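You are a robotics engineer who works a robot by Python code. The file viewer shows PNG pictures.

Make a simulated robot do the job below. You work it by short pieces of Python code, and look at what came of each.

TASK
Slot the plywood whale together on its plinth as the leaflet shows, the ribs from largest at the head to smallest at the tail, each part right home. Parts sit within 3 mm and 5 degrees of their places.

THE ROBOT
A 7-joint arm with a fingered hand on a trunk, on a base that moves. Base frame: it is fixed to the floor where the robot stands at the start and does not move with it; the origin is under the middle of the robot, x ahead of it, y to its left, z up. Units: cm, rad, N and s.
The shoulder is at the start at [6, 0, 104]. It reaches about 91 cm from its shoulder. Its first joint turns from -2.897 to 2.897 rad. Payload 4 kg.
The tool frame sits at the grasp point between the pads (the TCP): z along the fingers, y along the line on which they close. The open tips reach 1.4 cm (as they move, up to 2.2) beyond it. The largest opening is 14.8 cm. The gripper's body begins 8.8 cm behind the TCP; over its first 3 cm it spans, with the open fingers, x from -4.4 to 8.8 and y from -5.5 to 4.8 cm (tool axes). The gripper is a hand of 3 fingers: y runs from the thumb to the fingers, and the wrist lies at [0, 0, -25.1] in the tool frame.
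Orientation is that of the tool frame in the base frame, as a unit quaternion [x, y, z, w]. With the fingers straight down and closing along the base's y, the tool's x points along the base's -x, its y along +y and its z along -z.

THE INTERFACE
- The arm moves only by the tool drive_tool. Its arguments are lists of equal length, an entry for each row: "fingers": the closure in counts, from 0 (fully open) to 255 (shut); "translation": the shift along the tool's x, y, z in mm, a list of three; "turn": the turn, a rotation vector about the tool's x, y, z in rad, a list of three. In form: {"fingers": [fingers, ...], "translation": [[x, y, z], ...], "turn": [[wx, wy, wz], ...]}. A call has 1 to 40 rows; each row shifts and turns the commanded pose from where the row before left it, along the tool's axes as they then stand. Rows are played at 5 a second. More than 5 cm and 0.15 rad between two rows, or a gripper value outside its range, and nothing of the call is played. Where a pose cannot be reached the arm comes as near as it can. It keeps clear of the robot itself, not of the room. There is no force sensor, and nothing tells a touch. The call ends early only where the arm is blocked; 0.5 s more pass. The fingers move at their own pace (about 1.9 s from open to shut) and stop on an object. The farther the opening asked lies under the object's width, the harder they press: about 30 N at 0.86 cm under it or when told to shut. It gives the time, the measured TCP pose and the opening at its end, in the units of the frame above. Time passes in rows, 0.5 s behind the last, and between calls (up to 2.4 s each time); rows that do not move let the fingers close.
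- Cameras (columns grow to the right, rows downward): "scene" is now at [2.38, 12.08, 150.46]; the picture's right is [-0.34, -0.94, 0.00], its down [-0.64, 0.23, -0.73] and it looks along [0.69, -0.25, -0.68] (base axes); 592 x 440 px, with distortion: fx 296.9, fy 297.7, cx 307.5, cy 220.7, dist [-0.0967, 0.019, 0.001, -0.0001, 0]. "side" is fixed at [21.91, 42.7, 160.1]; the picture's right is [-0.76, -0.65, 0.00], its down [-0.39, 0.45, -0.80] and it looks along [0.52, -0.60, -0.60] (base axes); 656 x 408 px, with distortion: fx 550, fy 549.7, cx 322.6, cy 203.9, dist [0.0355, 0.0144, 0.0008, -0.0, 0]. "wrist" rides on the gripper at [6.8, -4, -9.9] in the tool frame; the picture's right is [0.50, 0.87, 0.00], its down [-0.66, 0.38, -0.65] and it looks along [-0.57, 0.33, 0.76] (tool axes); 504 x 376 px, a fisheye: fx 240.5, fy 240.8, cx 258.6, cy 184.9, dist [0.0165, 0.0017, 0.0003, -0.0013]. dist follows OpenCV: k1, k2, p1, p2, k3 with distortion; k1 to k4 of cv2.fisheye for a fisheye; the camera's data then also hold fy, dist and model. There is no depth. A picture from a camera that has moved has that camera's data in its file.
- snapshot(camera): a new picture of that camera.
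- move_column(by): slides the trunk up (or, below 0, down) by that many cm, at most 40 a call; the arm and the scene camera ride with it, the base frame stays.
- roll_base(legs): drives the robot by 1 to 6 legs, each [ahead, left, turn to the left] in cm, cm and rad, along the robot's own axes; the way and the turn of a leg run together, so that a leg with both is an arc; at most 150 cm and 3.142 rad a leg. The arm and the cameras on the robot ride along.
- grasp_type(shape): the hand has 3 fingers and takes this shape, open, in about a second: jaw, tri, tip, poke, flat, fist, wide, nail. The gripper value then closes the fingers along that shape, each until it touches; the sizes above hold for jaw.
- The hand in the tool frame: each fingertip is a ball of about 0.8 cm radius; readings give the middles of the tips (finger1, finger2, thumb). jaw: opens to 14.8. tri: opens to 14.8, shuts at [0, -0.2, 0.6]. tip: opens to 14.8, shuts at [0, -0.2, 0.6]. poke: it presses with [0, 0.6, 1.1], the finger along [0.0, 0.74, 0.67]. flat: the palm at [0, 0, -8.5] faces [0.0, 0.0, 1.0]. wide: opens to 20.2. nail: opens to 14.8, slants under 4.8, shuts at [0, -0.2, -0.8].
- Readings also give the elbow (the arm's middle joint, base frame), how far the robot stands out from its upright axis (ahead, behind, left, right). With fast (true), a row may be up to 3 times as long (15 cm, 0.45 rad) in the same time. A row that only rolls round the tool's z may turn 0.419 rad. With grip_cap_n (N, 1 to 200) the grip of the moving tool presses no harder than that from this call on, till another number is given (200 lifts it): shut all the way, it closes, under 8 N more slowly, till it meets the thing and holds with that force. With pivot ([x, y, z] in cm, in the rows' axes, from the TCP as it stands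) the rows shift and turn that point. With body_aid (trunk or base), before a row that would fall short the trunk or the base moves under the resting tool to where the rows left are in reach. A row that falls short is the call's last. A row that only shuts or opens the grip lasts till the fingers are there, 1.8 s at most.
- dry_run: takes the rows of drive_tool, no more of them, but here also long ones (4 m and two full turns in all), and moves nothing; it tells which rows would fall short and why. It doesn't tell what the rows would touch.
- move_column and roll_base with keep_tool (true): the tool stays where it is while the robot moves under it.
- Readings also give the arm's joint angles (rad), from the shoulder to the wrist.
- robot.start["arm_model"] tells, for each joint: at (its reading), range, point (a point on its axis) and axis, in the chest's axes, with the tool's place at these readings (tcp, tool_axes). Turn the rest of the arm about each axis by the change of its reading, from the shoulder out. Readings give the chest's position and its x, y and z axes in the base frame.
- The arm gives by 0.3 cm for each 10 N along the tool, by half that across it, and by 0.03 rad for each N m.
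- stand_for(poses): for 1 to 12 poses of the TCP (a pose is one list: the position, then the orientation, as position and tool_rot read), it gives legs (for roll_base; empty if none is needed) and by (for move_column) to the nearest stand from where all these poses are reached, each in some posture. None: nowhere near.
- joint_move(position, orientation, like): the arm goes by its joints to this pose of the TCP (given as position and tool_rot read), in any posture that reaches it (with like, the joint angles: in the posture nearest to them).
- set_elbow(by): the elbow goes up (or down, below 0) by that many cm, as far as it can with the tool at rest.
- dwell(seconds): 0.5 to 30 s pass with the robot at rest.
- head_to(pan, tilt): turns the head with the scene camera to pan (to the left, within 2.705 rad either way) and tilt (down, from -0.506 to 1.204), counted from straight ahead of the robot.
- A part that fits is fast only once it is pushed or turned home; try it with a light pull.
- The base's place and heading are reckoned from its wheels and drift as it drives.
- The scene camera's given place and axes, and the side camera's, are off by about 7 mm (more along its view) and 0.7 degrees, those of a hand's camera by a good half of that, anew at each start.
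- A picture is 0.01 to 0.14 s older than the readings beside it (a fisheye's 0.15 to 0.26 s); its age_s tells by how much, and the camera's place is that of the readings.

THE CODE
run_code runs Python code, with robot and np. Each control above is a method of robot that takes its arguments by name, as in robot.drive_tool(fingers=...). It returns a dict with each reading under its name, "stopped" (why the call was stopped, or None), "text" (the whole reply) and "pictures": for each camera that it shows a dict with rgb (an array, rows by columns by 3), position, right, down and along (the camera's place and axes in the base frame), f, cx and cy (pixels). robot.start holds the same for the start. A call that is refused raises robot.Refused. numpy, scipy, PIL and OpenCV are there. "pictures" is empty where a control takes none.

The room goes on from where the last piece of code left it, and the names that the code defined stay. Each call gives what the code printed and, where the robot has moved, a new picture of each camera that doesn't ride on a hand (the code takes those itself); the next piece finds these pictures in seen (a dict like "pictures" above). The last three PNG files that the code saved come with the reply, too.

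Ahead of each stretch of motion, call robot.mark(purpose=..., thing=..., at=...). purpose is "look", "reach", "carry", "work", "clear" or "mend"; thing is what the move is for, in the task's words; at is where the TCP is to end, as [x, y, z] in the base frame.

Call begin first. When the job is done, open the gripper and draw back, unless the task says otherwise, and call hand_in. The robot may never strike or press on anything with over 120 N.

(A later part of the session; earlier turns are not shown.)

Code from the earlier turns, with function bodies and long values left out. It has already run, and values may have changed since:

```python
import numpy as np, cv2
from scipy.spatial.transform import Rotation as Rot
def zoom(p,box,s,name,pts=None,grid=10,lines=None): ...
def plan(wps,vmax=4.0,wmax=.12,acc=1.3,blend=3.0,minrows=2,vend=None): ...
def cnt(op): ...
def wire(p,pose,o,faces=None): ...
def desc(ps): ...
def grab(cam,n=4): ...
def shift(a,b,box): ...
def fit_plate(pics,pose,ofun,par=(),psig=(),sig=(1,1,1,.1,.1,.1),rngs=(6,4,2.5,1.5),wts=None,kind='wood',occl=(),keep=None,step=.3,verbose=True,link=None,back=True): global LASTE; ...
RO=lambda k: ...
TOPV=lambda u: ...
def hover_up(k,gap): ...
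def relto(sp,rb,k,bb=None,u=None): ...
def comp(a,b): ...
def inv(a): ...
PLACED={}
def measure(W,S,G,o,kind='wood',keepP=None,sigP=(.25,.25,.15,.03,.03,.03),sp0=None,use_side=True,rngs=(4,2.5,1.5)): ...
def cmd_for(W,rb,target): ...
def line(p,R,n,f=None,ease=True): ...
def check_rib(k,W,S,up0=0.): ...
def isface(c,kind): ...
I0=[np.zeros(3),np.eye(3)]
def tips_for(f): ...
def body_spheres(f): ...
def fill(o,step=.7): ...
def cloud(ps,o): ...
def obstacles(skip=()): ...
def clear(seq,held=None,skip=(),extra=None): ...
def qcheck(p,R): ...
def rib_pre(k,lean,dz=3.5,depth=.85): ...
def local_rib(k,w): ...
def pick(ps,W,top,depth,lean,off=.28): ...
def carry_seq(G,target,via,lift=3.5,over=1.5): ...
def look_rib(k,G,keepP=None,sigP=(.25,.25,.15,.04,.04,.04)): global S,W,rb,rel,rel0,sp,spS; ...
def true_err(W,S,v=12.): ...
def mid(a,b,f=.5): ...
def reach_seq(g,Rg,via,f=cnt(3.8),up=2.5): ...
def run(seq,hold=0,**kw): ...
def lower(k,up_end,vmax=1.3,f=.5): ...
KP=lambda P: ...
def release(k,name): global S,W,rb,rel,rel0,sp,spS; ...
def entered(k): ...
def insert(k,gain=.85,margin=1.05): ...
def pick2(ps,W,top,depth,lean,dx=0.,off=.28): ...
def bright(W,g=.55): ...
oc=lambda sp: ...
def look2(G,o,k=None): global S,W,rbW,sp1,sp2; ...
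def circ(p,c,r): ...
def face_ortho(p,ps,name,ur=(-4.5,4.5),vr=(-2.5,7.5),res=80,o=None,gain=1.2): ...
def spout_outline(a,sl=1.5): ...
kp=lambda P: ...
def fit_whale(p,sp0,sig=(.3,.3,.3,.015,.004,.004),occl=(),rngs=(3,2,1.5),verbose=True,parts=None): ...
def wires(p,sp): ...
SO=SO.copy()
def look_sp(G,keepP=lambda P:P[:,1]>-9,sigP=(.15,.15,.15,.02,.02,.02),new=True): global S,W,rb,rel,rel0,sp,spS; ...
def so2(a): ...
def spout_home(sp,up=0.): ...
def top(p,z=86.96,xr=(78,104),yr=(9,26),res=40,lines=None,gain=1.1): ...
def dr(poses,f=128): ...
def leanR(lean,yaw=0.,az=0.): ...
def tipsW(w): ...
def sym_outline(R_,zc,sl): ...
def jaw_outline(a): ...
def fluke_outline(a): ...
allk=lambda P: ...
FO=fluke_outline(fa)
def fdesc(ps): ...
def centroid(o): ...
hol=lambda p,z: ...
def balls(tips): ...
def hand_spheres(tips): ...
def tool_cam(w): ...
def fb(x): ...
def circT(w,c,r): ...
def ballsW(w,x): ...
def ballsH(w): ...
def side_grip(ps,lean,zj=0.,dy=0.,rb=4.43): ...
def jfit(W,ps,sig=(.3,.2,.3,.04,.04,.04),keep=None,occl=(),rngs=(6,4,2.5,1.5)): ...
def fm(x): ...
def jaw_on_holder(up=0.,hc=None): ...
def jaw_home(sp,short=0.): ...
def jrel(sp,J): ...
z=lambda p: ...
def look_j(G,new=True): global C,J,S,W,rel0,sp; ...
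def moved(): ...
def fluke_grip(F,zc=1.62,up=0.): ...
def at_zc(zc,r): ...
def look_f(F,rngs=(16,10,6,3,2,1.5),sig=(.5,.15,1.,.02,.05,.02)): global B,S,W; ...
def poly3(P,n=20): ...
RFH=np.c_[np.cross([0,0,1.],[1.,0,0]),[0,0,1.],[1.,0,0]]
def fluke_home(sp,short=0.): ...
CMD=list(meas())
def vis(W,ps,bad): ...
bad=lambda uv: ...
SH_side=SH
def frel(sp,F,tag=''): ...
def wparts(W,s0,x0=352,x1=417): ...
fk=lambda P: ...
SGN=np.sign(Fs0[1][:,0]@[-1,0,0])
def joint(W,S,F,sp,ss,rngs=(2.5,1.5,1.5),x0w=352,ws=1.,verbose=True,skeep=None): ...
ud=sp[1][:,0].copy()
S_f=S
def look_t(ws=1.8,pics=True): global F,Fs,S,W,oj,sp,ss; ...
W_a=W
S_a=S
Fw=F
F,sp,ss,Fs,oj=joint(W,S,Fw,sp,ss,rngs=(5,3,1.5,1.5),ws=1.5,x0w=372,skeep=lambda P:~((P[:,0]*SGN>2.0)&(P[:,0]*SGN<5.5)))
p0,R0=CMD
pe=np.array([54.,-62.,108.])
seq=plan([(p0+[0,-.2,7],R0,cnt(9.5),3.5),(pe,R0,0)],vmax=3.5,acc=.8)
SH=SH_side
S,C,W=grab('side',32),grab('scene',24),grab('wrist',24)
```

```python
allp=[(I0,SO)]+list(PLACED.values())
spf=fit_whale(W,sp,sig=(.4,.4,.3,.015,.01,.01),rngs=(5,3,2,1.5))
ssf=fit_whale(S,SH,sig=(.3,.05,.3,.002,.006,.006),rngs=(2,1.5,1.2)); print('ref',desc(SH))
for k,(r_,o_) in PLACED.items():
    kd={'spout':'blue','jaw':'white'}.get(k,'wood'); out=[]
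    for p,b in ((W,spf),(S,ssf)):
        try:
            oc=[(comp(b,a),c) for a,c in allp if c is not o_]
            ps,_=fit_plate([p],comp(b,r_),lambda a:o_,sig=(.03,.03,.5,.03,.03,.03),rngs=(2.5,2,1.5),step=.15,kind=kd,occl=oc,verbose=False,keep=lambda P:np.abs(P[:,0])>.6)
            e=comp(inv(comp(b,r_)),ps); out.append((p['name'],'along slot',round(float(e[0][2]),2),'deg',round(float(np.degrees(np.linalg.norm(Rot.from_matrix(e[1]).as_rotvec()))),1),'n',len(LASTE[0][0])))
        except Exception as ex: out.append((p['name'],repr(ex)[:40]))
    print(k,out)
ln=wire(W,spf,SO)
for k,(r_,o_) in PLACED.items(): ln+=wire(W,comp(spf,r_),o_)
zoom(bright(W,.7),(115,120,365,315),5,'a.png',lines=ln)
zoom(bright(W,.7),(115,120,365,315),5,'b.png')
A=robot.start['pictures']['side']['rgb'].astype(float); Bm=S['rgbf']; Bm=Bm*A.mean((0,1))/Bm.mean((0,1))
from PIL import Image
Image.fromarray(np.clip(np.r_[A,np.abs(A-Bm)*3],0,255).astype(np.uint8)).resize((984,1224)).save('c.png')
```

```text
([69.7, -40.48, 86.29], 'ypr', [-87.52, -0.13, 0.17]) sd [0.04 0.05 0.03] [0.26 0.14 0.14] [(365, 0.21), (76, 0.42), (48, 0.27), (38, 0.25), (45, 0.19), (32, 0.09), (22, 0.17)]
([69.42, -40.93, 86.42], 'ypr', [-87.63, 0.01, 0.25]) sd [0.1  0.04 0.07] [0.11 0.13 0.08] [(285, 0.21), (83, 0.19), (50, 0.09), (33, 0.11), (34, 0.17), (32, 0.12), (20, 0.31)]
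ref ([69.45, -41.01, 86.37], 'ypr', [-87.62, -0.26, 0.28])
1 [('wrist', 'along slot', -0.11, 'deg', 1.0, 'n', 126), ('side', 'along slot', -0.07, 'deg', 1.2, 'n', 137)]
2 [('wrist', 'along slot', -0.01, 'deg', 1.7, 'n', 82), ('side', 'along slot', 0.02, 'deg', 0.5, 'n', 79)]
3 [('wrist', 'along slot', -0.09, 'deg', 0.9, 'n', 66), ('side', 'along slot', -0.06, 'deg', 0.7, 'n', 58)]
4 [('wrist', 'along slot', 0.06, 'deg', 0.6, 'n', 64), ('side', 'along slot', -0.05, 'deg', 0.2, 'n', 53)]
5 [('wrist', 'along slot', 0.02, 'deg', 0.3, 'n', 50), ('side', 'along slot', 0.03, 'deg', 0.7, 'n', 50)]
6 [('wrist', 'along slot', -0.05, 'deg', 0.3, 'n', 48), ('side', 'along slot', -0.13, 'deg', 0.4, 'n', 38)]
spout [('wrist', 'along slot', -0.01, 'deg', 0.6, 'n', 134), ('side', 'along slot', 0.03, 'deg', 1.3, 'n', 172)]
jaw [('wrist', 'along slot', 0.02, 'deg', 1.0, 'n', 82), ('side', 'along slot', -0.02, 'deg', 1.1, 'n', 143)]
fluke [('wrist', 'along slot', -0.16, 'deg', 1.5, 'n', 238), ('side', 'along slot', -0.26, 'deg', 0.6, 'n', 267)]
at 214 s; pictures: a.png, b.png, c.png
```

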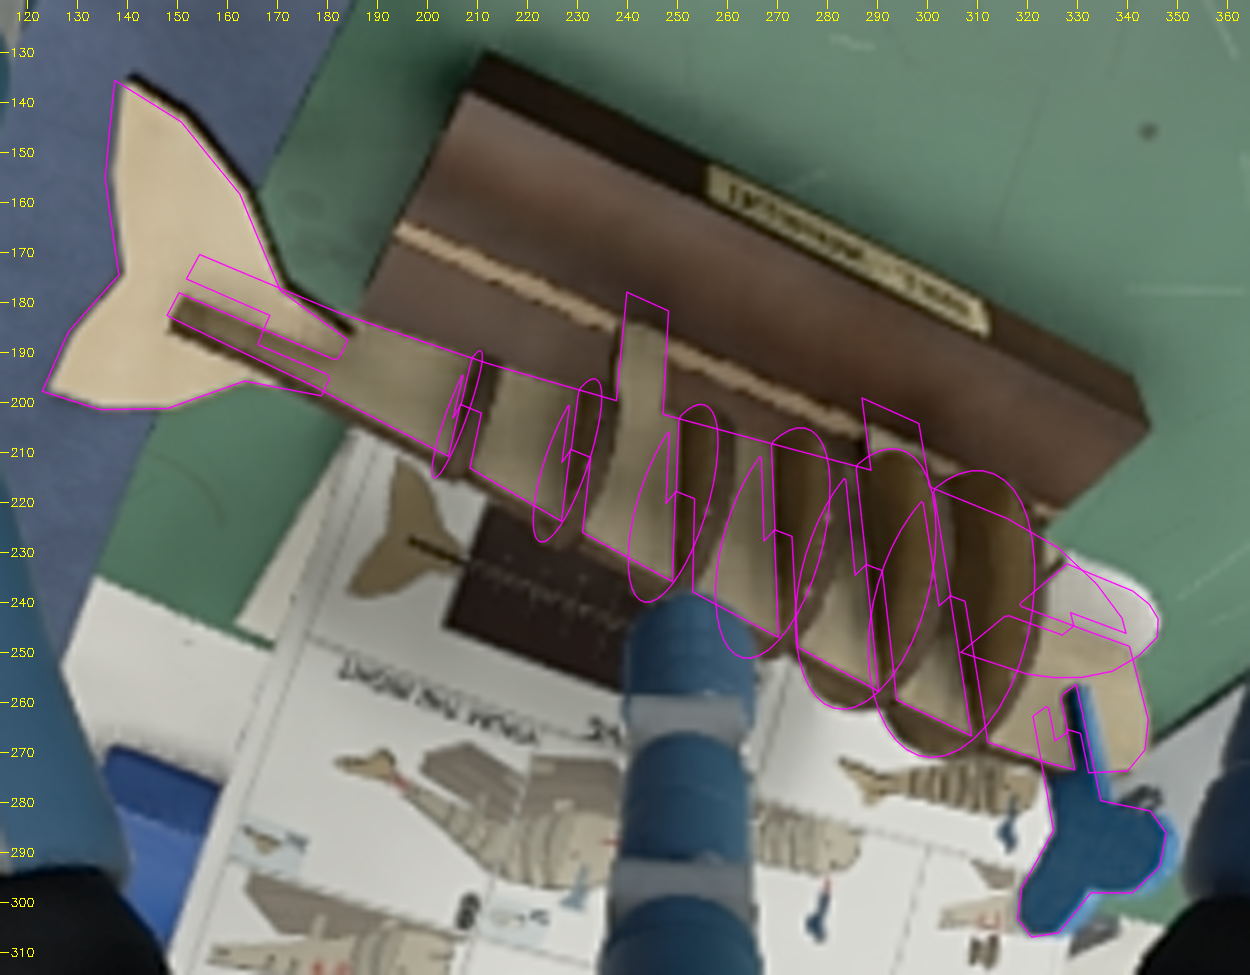

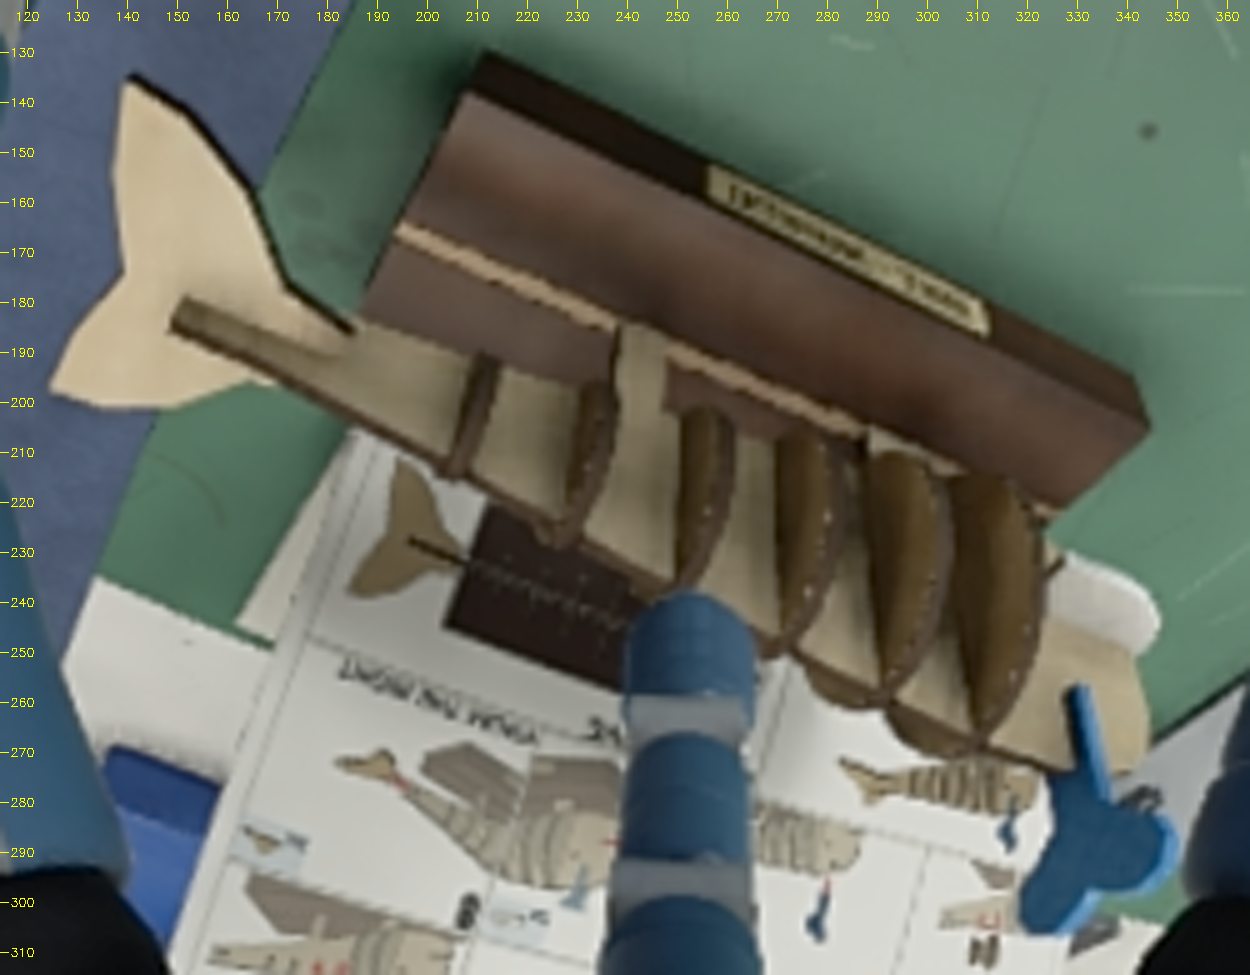

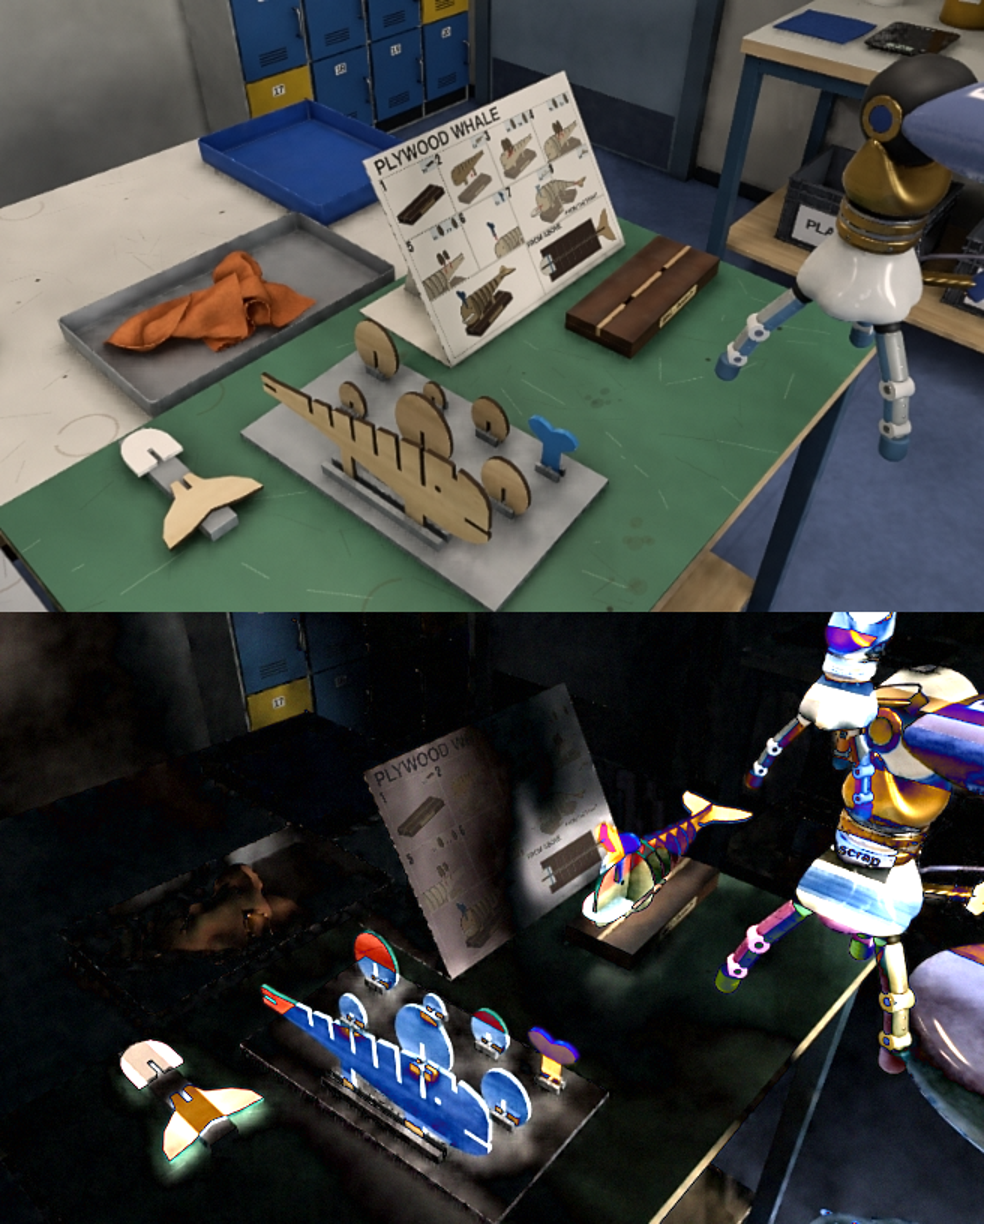

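Request:
hand_in()

```text
Handed in.
```

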